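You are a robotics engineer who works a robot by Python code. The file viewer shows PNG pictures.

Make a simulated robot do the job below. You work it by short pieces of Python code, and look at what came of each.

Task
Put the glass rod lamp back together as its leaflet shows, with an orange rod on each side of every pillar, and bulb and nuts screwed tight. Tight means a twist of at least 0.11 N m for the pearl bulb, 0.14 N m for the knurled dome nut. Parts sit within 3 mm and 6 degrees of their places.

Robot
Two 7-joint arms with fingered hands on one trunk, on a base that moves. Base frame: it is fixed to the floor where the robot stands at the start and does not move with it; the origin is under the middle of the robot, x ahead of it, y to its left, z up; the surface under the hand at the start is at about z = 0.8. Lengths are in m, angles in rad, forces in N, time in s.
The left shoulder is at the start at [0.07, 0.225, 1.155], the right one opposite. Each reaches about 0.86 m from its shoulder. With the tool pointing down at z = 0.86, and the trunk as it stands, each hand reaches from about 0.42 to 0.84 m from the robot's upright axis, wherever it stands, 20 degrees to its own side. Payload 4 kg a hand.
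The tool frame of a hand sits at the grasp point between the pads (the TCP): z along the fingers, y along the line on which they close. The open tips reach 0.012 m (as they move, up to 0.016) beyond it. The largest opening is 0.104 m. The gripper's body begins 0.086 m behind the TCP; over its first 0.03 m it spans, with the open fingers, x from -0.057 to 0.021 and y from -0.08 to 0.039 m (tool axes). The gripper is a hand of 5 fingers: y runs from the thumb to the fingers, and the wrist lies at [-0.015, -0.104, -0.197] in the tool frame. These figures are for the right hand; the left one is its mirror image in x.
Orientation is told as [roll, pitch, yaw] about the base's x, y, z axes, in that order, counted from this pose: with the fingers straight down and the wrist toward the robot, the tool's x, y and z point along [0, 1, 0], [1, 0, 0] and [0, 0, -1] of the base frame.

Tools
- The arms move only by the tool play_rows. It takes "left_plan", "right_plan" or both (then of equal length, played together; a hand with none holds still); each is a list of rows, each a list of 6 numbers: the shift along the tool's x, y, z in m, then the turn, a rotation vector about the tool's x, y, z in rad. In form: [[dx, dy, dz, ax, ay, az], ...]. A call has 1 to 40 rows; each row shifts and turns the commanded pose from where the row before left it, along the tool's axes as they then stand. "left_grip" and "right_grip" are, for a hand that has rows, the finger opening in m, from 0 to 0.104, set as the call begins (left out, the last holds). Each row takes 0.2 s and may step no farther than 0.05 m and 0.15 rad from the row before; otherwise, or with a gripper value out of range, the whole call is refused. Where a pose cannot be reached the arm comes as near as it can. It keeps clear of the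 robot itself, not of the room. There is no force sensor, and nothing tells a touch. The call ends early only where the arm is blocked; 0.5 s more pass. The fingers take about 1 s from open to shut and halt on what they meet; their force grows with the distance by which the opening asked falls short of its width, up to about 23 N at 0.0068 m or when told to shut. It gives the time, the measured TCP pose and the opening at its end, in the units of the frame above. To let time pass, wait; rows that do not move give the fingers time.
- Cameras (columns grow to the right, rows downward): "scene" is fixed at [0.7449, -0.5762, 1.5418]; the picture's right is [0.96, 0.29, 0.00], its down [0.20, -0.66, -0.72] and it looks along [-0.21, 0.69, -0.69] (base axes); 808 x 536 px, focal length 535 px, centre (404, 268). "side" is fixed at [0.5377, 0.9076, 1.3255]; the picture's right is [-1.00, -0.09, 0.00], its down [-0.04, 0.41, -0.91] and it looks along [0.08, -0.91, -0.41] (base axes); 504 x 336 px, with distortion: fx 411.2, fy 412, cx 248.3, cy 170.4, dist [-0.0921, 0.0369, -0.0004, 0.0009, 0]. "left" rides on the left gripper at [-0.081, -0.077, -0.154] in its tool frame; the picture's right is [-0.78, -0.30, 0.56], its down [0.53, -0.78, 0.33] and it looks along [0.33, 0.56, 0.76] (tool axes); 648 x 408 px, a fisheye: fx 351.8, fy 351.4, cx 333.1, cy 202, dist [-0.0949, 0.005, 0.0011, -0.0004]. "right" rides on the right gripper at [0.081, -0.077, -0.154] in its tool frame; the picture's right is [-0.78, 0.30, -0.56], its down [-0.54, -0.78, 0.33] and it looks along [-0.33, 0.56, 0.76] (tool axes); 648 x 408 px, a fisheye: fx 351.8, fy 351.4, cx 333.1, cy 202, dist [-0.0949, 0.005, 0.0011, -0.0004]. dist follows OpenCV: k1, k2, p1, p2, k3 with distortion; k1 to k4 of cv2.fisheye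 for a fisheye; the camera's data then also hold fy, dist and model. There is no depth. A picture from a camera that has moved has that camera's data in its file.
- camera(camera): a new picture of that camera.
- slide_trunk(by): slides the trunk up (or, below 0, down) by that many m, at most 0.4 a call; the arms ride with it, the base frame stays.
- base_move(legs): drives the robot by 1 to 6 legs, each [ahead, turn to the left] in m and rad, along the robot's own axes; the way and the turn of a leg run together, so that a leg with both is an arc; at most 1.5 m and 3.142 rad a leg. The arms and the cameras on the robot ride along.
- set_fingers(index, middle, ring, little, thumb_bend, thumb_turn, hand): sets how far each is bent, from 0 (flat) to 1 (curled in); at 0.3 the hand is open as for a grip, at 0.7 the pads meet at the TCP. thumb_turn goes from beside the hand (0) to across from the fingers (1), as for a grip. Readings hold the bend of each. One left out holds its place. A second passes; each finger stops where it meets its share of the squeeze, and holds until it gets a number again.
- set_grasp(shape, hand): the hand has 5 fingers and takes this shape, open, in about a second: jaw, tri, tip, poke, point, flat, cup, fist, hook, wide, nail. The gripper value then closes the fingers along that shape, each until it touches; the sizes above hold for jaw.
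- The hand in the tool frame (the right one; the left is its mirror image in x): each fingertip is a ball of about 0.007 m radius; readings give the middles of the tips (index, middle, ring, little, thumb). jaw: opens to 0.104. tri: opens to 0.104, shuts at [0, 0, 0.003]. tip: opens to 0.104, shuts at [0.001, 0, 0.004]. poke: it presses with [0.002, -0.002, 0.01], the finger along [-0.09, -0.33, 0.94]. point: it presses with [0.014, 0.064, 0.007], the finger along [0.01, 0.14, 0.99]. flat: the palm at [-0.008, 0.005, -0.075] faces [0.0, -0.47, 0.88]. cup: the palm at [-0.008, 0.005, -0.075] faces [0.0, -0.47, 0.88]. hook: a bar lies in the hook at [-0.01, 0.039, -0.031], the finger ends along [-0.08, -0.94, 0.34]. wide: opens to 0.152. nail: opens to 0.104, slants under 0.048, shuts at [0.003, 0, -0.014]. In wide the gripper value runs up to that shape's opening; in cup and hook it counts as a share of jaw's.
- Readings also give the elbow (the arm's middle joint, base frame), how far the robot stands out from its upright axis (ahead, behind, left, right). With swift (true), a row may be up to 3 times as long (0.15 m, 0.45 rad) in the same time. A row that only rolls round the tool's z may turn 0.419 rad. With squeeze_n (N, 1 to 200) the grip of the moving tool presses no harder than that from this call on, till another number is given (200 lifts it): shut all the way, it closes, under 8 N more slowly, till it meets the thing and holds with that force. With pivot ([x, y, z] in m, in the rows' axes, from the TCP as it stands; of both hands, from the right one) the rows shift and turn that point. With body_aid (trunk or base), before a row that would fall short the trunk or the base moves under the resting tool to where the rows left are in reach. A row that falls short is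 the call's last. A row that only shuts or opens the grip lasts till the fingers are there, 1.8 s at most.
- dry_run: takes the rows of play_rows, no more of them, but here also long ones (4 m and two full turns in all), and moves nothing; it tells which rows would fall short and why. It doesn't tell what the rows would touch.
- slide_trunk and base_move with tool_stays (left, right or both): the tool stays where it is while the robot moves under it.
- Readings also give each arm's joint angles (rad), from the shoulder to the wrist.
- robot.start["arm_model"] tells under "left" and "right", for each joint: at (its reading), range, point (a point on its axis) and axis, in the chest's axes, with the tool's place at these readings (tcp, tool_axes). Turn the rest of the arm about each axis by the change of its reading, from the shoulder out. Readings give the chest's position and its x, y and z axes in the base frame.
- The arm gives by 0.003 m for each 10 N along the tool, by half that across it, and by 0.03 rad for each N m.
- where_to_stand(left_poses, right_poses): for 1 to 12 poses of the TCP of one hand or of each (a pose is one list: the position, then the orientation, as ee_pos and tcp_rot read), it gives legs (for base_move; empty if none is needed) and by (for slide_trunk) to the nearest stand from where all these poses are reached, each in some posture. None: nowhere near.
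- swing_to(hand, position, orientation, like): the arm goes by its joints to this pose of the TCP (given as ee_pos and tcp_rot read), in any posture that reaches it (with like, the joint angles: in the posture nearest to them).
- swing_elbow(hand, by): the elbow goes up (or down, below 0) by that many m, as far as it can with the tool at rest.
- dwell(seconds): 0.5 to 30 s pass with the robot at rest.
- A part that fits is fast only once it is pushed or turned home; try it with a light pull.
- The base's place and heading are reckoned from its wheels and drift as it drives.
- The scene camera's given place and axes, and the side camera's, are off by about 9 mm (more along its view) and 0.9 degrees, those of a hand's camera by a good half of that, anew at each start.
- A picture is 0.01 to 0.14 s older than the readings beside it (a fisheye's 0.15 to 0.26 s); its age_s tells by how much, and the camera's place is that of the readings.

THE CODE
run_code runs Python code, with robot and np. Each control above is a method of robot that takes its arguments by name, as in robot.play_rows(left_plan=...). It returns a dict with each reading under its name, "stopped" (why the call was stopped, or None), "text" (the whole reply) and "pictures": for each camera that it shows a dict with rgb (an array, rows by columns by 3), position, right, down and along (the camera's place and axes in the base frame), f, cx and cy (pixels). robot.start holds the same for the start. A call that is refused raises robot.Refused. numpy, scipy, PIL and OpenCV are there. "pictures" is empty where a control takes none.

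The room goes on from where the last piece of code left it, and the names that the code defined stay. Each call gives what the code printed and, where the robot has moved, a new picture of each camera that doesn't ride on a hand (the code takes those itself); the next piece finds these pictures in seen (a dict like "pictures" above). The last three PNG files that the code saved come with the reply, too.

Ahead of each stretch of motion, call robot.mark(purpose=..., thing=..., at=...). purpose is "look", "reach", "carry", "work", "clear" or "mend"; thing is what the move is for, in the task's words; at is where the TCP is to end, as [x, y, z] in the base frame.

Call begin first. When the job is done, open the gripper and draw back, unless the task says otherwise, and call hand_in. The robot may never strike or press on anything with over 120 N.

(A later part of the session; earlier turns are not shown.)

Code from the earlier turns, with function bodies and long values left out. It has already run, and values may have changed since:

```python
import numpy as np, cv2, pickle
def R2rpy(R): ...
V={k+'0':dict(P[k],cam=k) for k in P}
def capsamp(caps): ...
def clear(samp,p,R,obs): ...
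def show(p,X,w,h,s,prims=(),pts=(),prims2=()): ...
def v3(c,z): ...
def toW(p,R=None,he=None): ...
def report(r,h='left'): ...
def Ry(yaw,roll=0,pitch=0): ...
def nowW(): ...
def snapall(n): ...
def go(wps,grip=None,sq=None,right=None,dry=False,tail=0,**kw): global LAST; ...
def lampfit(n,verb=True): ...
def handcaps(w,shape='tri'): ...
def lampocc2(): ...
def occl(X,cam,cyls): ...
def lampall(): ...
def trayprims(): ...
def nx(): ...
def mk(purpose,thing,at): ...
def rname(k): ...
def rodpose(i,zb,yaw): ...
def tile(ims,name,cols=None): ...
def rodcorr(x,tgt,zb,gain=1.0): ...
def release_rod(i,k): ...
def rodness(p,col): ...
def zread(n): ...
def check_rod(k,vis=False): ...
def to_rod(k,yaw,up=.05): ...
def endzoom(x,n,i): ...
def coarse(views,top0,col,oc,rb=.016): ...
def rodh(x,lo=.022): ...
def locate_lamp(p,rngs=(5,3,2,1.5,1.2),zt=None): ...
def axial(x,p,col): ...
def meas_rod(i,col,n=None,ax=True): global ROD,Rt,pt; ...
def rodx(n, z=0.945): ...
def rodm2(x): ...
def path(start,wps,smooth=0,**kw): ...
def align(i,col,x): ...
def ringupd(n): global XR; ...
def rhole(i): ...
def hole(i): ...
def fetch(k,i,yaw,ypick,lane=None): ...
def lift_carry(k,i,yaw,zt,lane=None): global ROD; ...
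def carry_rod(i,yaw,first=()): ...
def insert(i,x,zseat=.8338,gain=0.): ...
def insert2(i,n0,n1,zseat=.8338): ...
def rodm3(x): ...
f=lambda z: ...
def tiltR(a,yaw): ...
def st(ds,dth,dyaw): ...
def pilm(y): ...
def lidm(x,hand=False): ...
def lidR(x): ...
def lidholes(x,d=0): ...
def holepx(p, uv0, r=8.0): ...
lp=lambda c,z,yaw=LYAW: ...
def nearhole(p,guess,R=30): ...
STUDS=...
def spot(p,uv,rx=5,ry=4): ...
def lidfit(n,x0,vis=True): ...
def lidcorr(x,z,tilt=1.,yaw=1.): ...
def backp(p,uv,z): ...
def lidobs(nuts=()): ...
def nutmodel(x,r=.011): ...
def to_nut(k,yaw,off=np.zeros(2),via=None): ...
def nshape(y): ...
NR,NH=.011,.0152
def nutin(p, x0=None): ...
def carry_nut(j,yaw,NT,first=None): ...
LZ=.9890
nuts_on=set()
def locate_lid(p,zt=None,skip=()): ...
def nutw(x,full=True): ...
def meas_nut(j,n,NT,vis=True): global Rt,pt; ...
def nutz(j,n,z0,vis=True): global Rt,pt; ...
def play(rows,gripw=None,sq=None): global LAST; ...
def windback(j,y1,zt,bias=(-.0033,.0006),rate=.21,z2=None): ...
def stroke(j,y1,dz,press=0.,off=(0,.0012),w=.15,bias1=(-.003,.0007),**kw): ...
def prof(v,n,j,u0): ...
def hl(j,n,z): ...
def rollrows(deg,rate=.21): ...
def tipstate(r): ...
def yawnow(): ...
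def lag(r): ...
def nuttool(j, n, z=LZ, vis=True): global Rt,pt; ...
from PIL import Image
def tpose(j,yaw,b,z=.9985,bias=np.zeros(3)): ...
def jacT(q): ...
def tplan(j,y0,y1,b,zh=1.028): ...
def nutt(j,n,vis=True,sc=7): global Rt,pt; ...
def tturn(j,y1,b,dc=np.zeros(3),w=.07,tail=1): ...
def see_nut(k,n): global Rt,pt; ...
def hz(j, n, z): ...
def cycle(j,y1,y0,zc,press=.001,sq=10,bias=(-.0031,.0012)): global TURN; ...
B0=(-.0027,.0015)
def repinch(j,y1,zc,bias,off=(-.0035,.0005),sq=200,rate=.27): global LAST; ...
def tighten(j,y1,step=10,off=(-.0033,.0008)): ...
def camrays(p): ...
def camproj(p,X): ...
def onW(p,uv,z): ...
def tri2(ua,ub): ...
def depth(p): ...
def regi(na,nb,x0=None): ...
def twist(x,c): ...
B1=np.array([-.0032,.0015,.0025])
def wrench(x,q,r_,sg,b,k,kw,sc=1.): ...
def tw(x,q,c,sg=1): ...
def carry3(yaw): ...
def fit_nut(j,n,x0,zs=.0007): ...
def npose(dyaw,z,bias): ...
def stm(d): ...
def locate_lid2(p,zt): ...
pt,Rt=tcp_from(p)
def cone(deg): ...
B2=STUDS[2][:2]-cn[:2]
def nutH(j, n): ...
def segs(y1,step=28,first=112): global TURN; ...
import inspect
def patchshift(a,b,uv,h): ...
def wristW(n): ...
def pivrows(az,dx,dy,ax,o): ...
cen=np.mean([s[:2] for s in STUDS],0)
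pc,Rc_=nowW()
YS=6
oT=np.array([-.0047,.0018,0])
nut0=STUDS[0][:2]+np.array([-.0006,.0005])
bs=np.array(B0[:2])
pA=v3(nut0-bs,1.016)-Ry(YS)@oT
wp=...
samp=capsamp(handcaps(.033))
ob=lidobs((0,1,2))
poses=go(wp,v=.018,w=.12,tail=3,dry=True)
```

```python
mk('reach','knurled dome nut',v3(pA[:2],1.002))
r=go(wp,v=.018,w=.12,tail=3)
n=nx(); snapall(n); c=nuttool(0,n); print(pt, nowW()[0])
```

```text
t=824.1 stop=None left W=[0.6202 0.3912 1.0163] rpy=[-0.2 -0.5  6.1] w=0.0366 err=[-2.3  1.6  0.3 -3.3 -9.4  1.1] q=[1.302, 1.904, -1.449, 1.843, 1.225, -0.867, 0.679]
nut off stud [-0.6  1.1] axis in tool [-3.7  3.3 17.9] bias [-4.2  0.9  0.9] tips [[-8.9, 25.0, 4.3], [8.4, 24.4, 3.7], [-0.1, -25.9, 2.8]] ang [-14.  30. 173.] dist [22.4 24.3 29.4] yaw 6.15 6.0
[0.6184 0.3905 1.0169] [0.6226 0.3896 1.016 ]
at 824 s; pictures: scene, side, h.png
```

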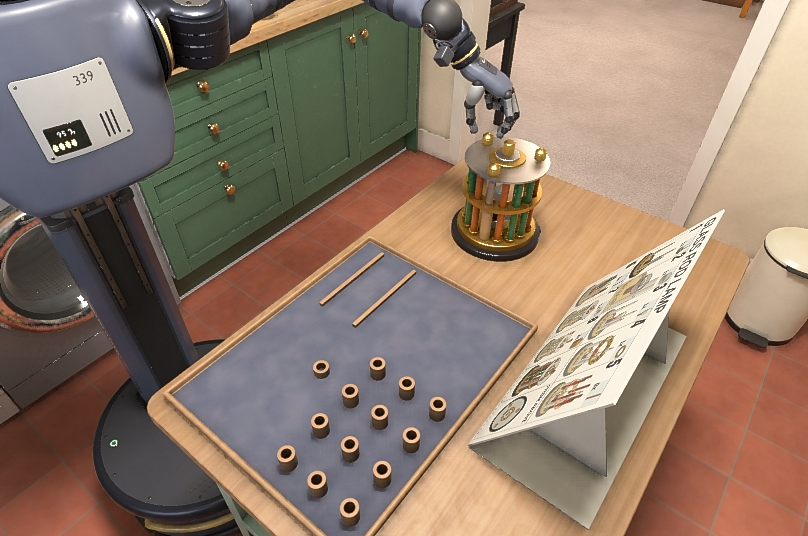

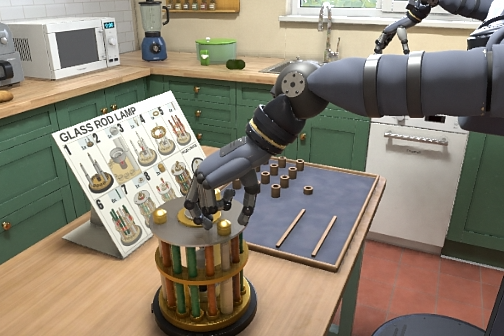

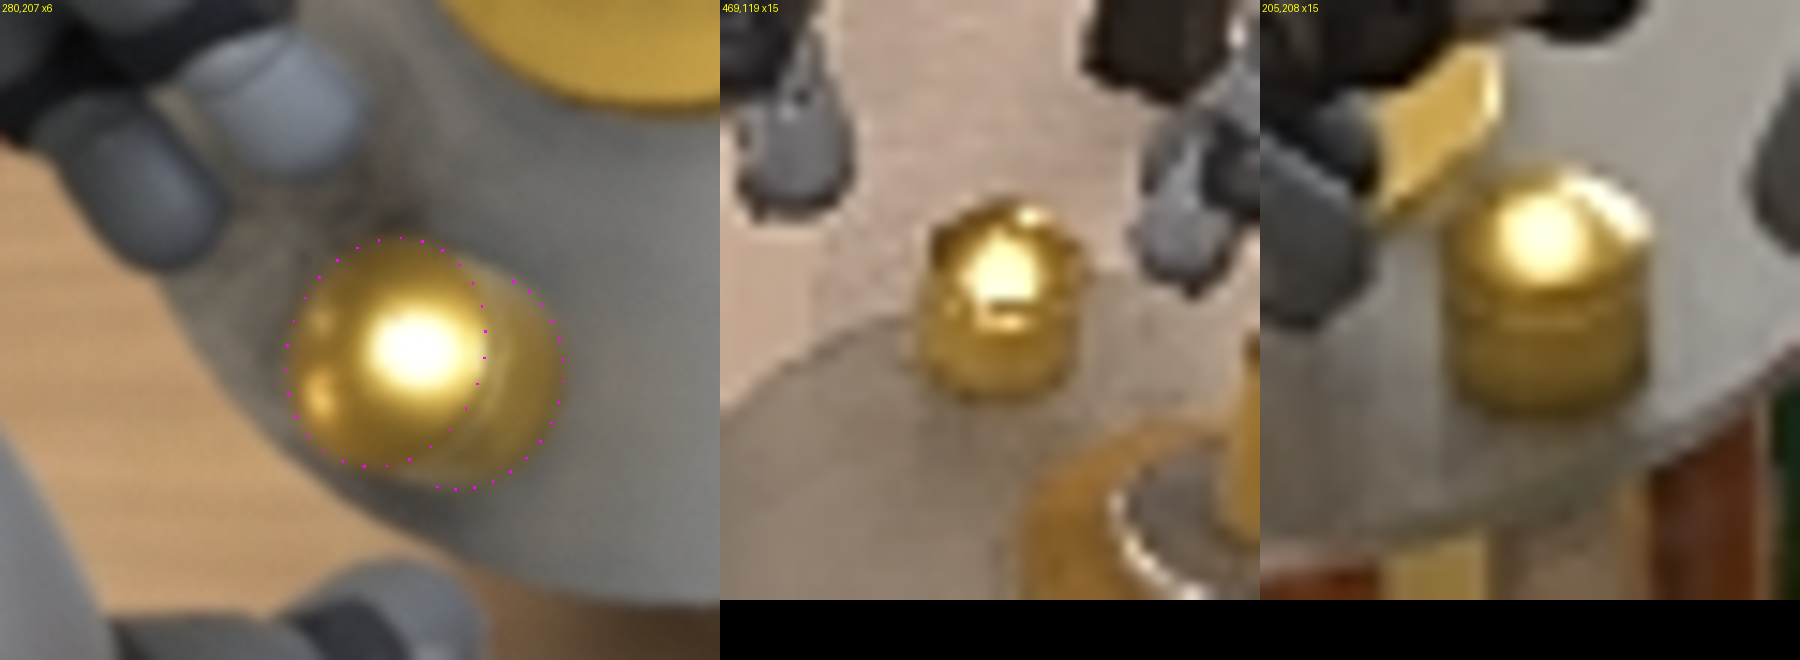

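```python
r=play([[.0009,.0014,.007,0.,0.,0.],[0.,0.,.0073,0.,0.,0.]]+[[0.]*6]*3,.031,200)
nO=nx(); snapall(nO); c=nuttool(0,nO)
if -.0054<c[0]<-.0039 and .0008<c[1]<.003:
    mk('work','knurled dome nut',nowW()[0])
    r=robot.set_fingers(index=.79,thumb_bend=.79,hand='left'); LAST=r; report(r); print(tipstate(r), r['left_bend'])
    n1=nx(); snapall(n1); c1=nuttool(0,n1); x=regi(nO,n1); print(tw(x,r['left_joint angles'],c1,-1))
```

```text
t=825.2 stop=None left W=[0.6206 0.3917 1.0022] rpy=[-0.1 -0.5  6.1] w=0.0299 err=[-3.2  1.1  0.6 -1.3 -9.2  1.2] q=[1.286, 1.894, -1.482, 1.834, 1.203, -0.826, 0.702]
nut off stud [-0.7  1.1] axis in tool [-4.2  2.   3.3] bias [-4.3  0.5  0.6] tips [[-8.7, 22.2, 4.5], [9.4, 23.1, 4.4], [-0.1, -23.2, 2.9]] ang [-13.  33. 171.] dist [20.7 25.1 25.5] yaw 6.21 6.0
t=826.2 stop=None left W=[0.618  0.3914 1.0016] rpy=[-0.1 -0.2  6.6] w=0.0145 err=[-5.8  0.8 -0.  -1.9 -3.2 10.2] q=[1.285, 1.894, -1.482, 1.838, 1.194, -0.833, 0.716]
[[-7.5, 18.4, 4.9], [9.4, 23.1, 4.4], [0.8, -12.1, 2.7]] [0.62, 0.58, 0.95, 0.96, 0.67, 1.0]
nut off stud [-1.1  0.8] axis in tool [-4.6  4.4  3.1] bias [-7.1  0.2  0.4] tips [[-7.5, 18.4, 4.9], [9.4, 23.1, 4.4], [0.8, -12.1, 2.7]] ang [-12.  37. 162.] dist [14.4 23.4 17.3] yaw 6.76 6.0
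248 249 hand moved (tool axes) mm [ 0.39 -2.53  0.15] mrad [ 1.83 -0.22 -2.71] [ 6872 14405  5249     0 14138] res 0.005
force on hand [  1.1 -14.2  -0.8] couple [ -17.  -24. -146.]
0.146
at 826 s; pictures: scene, side, h.png
```

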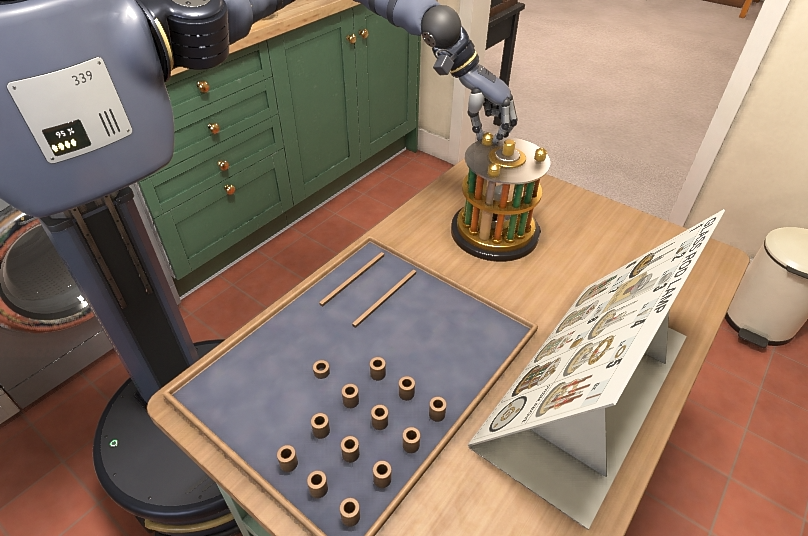

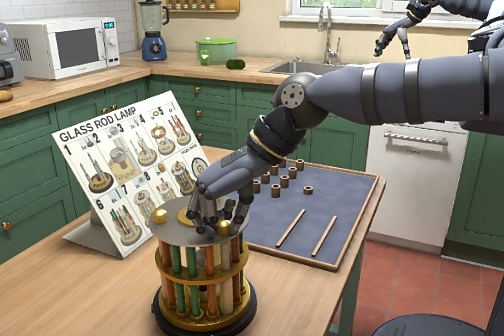

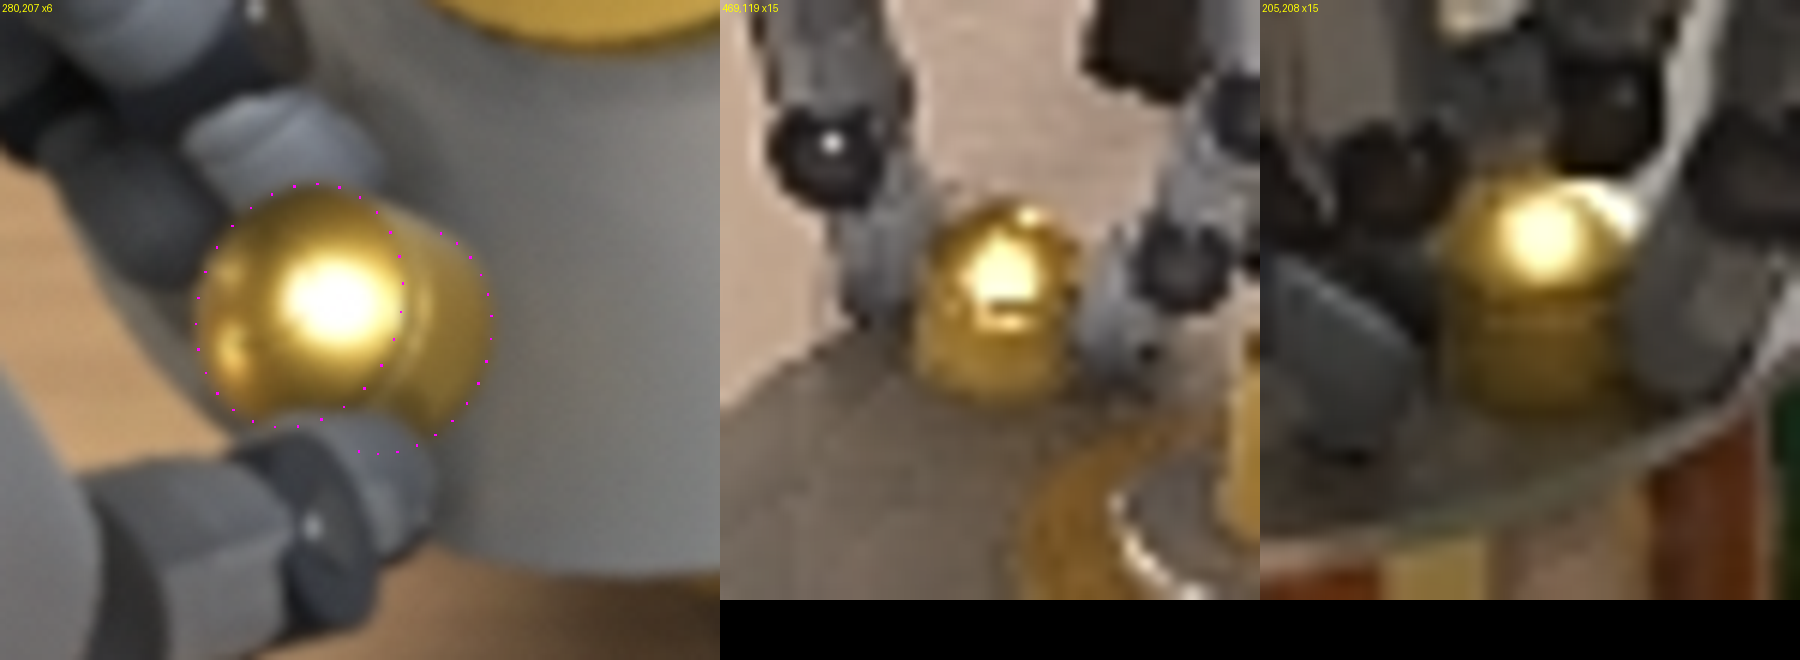

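```python
rows=pivrows([.03,.06,.065,.065,.065,.065,.055,.03],[0,-.3,-.5,-.5,-.3,0,0,0],[-1.6,-1.6,0,0,-.3,-.3,0,0],[-.006,-.006,0,0,0,0,0,0],(-.0042,.0020))
r=play(rows+[[0.]*6]*3); print(tipstate(r))
n0=nx(); snapall(n0); c0_=nuttool(0,n0)
```

```text
t=828.5 stop=None left W=[0.6205 0.3946 1.0025] rpy=[  0.5  -0.9 -18.2] w=0.015 err=[-1.2  3.8  0.9  2.3 -6.1 13.3] q=[1.312, 1.906, -1.511, 1.703, 1.677, -0.717, -0.089]
[[-7.2, 21.3, 4.0], [9.4, 23.1, 4.4], [-6.1, -8.6, 2.9]]
nut off stud [-1.1  1. ] axis in tool [-5.9  7.2  3.6] bias [-5.2  4.1  1. ] tips [[-7.2, 21.3, 4.0], [9.4, 23.1, 4.4], [-6.1, -8.6, 2.9]] ang [ -5.  44. 181.] dist [14.1 22.1 15.8] yaw -17.9 -18.93
at 829 s; pictures: scene, side, h.png
```

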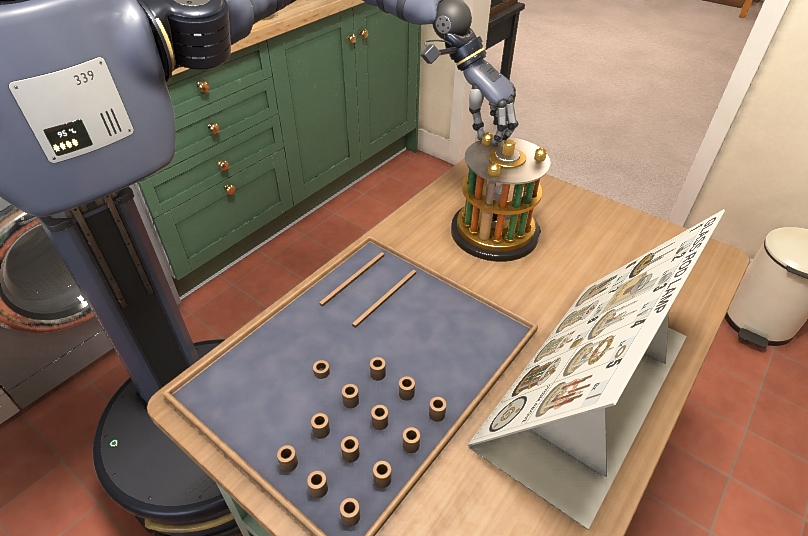

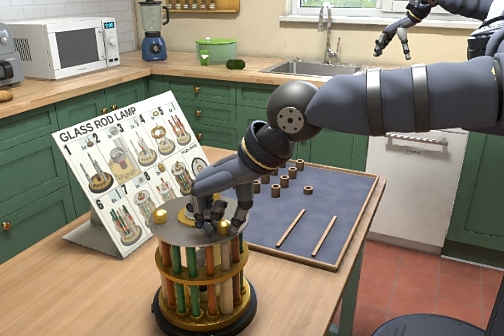

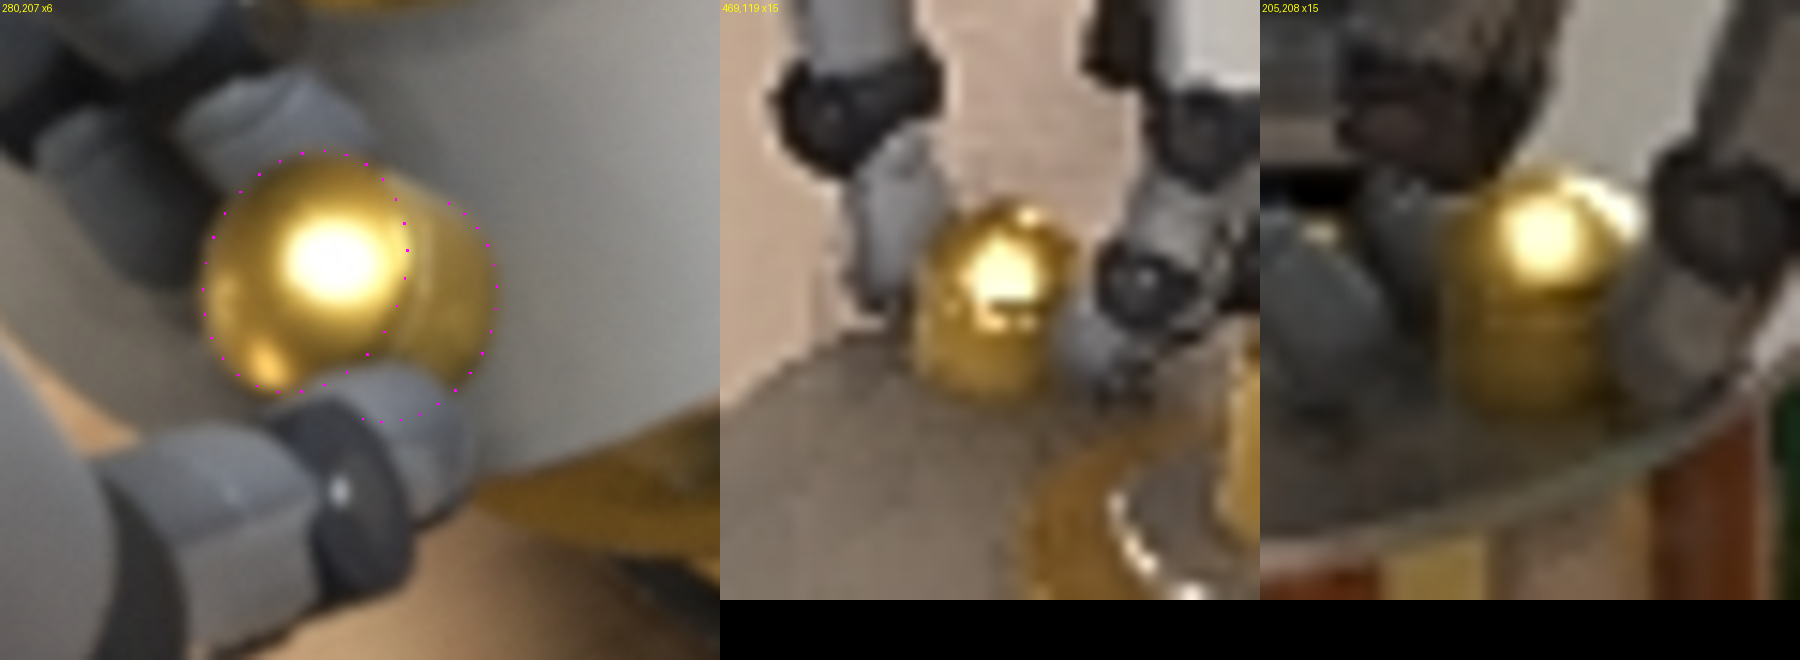

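```python
mk('clear','knurled dome nut',nowW()[0])
r=play([[0.]*6]*7,.035); n=nx(); snapall(n); x=regi(n0,n); print('twist',tw(x,r['left_joint angles'],c0_), twist(x,c0_)); c=nuttool(0,n); lampfit(n)
x0l=x.copy(); q0l=r['left_joint angles']; c0l=c0_.copy()
```

```text
t=830.9 stop=None left W=[0.6196 0.3925 1.0024] rpy=[  0.4  -0.8 -18.5] w=0.0337 err=[-2.1  1.7  0.8  2.  -3.9  7.2] q=[1.314, 1.904, -1.51, 1.705, 1.684, -0.721, -0.098]
250 251 hand moved (tool axes) mm [-3.62  1.03 -0.77] mrad [ 0.59 -2.62  8.96] [10107 17722  5488     0 10966] res 0.0056
force on hand [15.7 -2.5  2.4] couple [ -63.   -2. -105.]
force on hand [24.1 -6.9  2.6] couple N mm [ -59.   -0. -165.]
twist 0.105 0.16492571633940237
nut off stud [-1.1  0.9] axis in tool [-2.4  6.3  4.4] bias [-5.4  0.4  1.7] tips [[-7.8, 24.5, 3.8], [9.7, 24.1, 3.8], [-0.8, -24.4, 3.3]] ang [-17.  34. 177.] dist [18.9 21.5 30.8] yaw -18.41 -18.93
lamp moved by [-0.5 -0.6] mm -0.6 deg
at 831 s; pictures: scene, side, h.png
```

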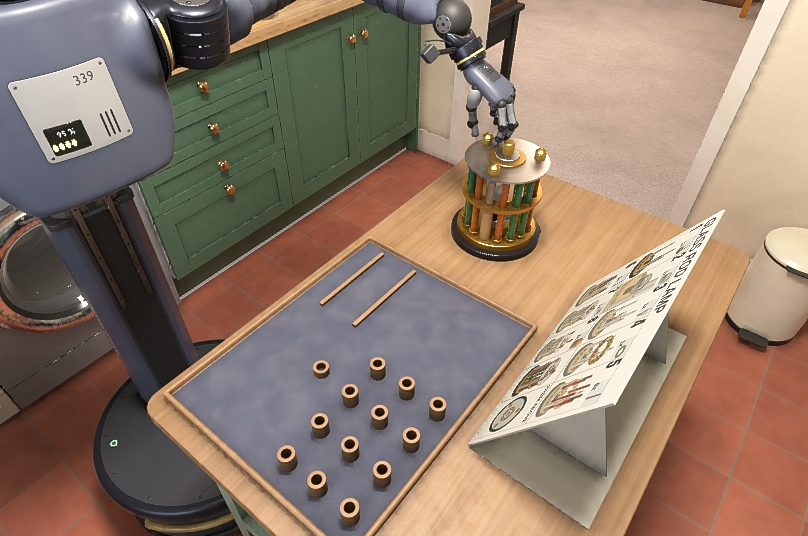

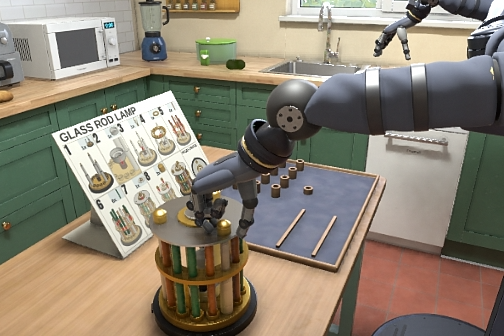

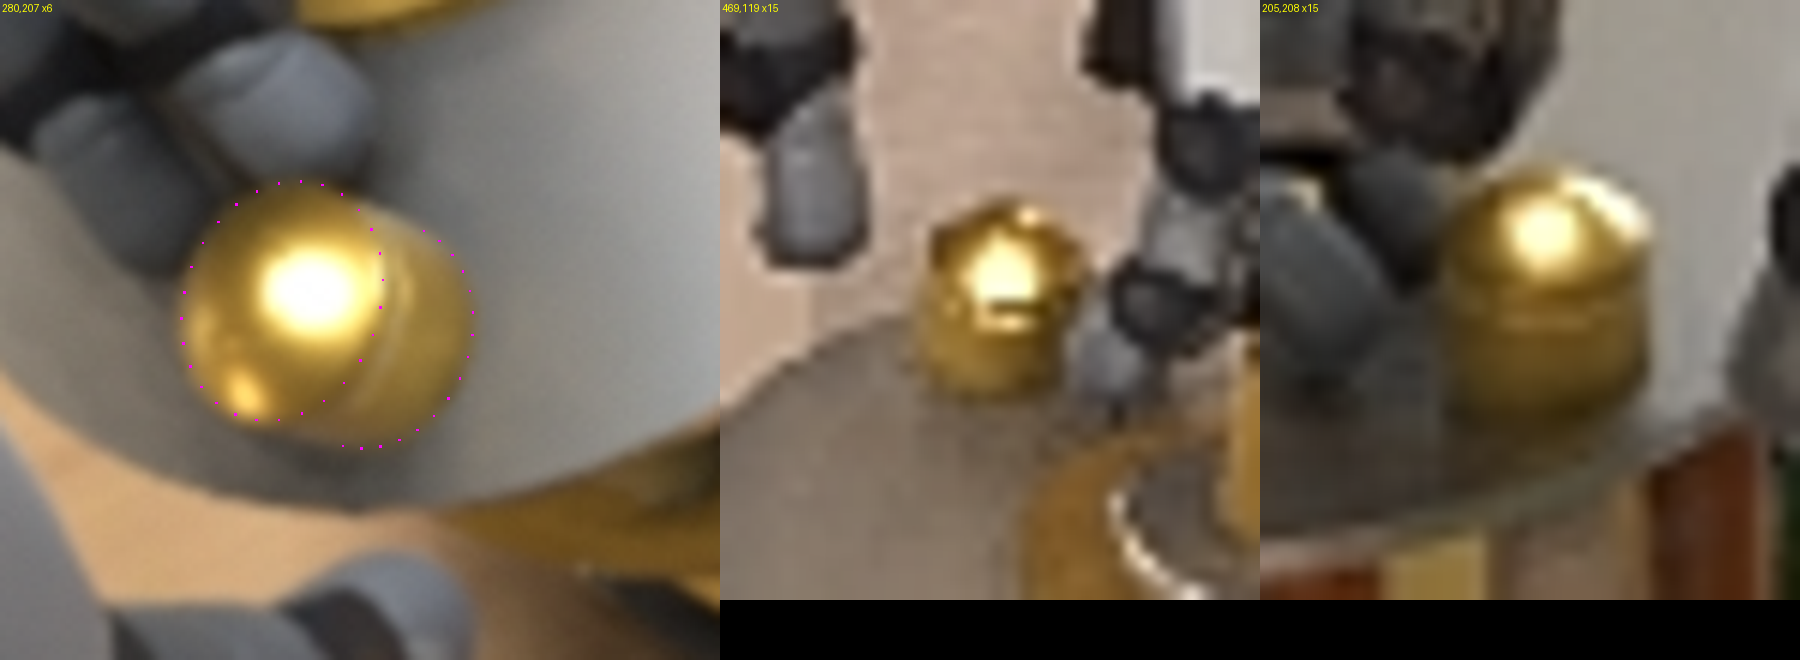

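```python
pc,Rc_=nowW(); pE=v3([.47,.37],1.12)
w1=[(pc+[.001,-.0005,.022],Ry(-19)),(pc+[-.012,0,.05],Ry(-18))]
mk('clear','glass rod lamp',pE)
r=go(w1,v=.02,w=.1)
r=go([(v3([.55,.38],1.095),Ry(-10)),(pE,Ry(0))],v=.035,w=.1,grip=.104,tail=1)
n=nx(); snapall(n); lampfit(n); print(r['left_gripper_width'],r['right_gripper_width'])
cz=v3(cen,.91)
tile([show(V['scene'+n],cz,130,150,6),show(V['side'+n],cz,150,170,5)],'a.png'); Image.fromarray(V['left'+n]['rgb']).resize((1296,816),Image.LANCZOS).save('b.png')
```

```text
t=832.2 stop=None left W=[0.6068 0.3908 1.0523] rpy=[ -0.   -0.3 -17.7] w=0.0337 err=[-2.9  0.   0.7 -2.1 -5.7  5. ] q=[1.384, 1.95, -1.415, 1.751, 1.67, -0.89, -0.058]
t=834.0 stop=None left W=[0.4679 0.3717 1.1205] rpy=[ 0.1 -0.1  0.2] w=0.1039 err=[-2.1  1.7  0.5  1.8 -1.   2.9] q=[1.386, 2.367, -1.204, 2.271, 1.552, -1.073, 0.461]
lamp moved by [-0.5 -0.6] mm -0.64 deg
0.1039 0.1038
at 834 s; pictures: scene, side, a.png, b.png
```

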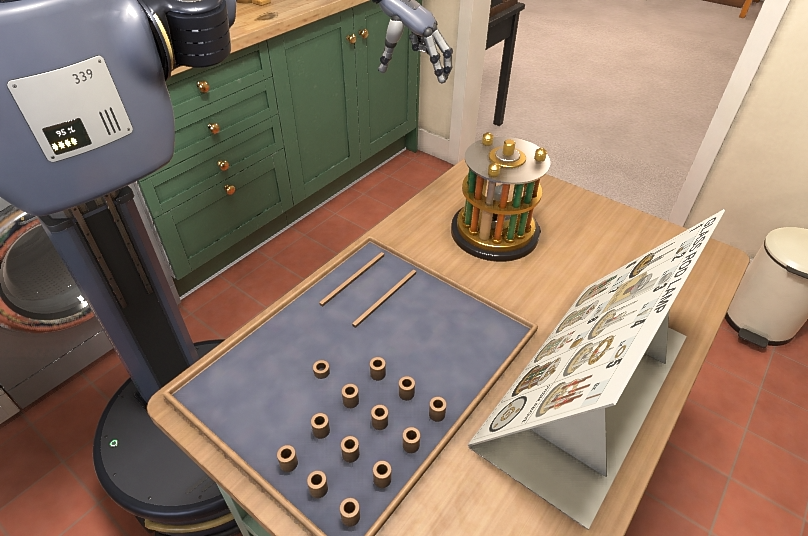

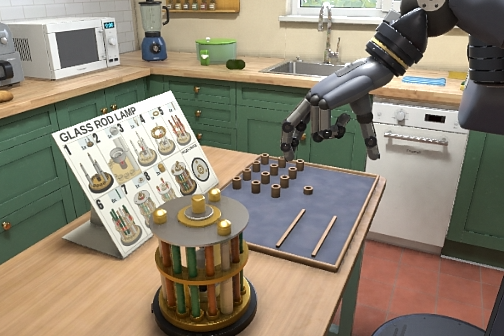

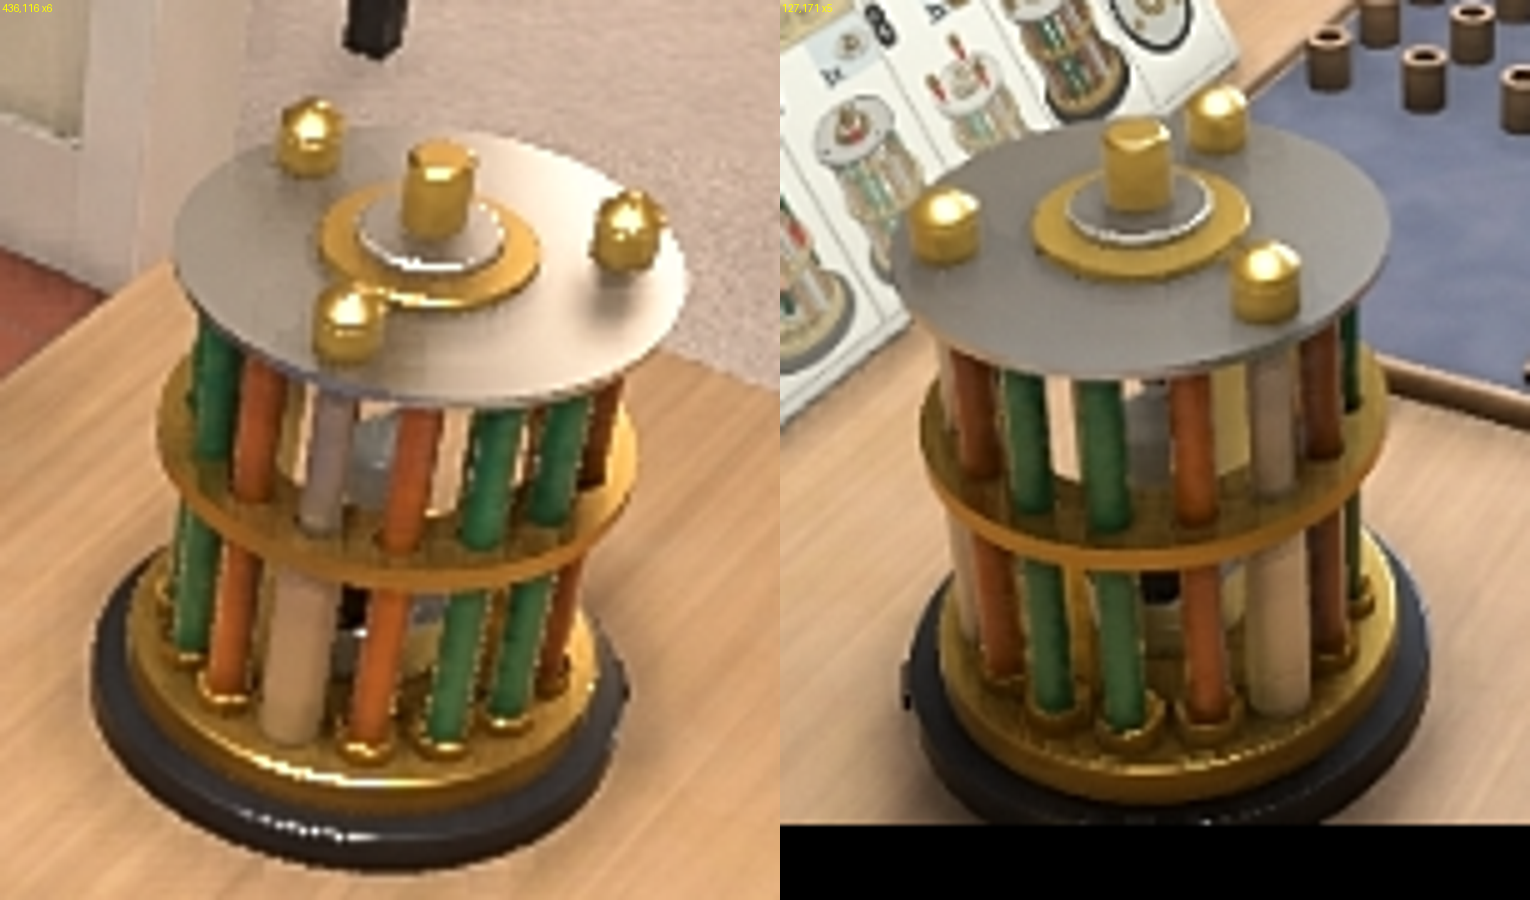

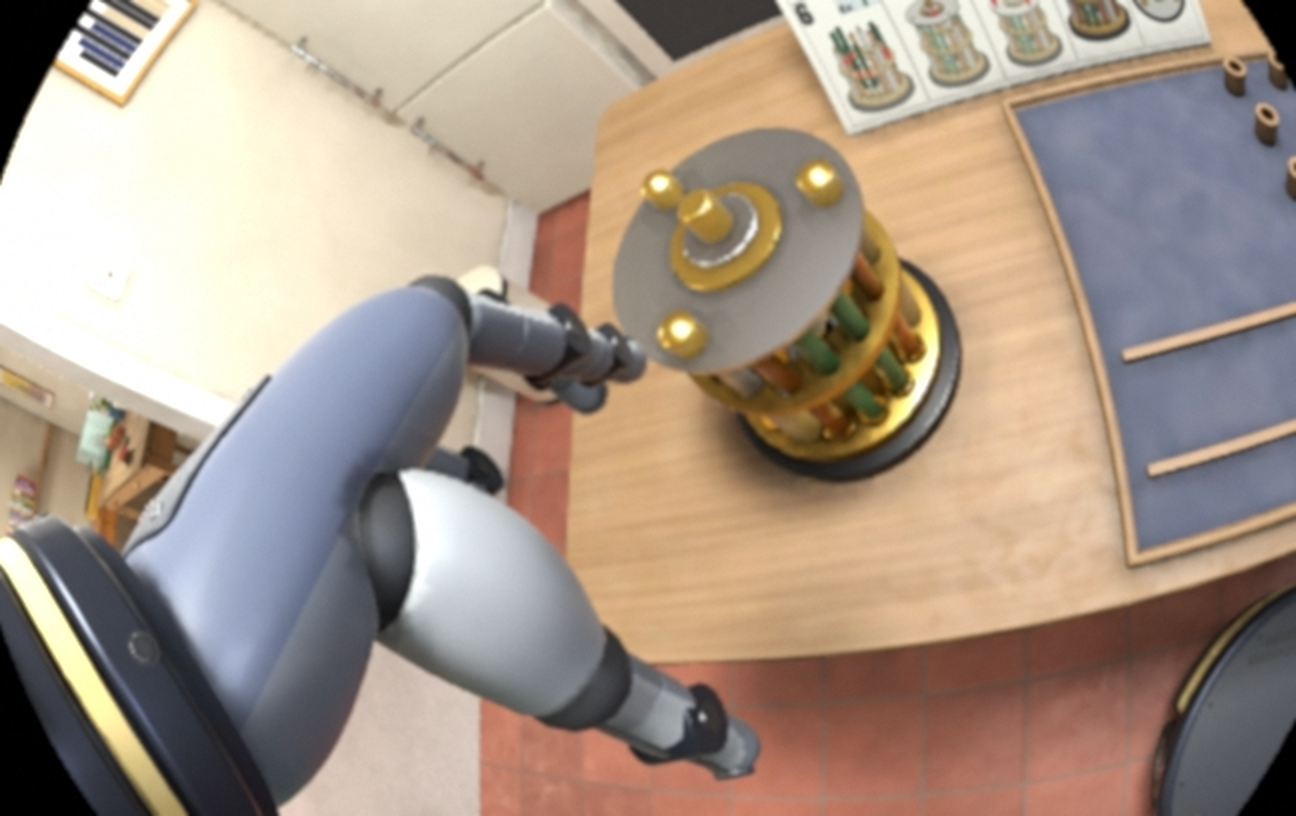

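Request:
hand_in()

```text
Handed in.
```

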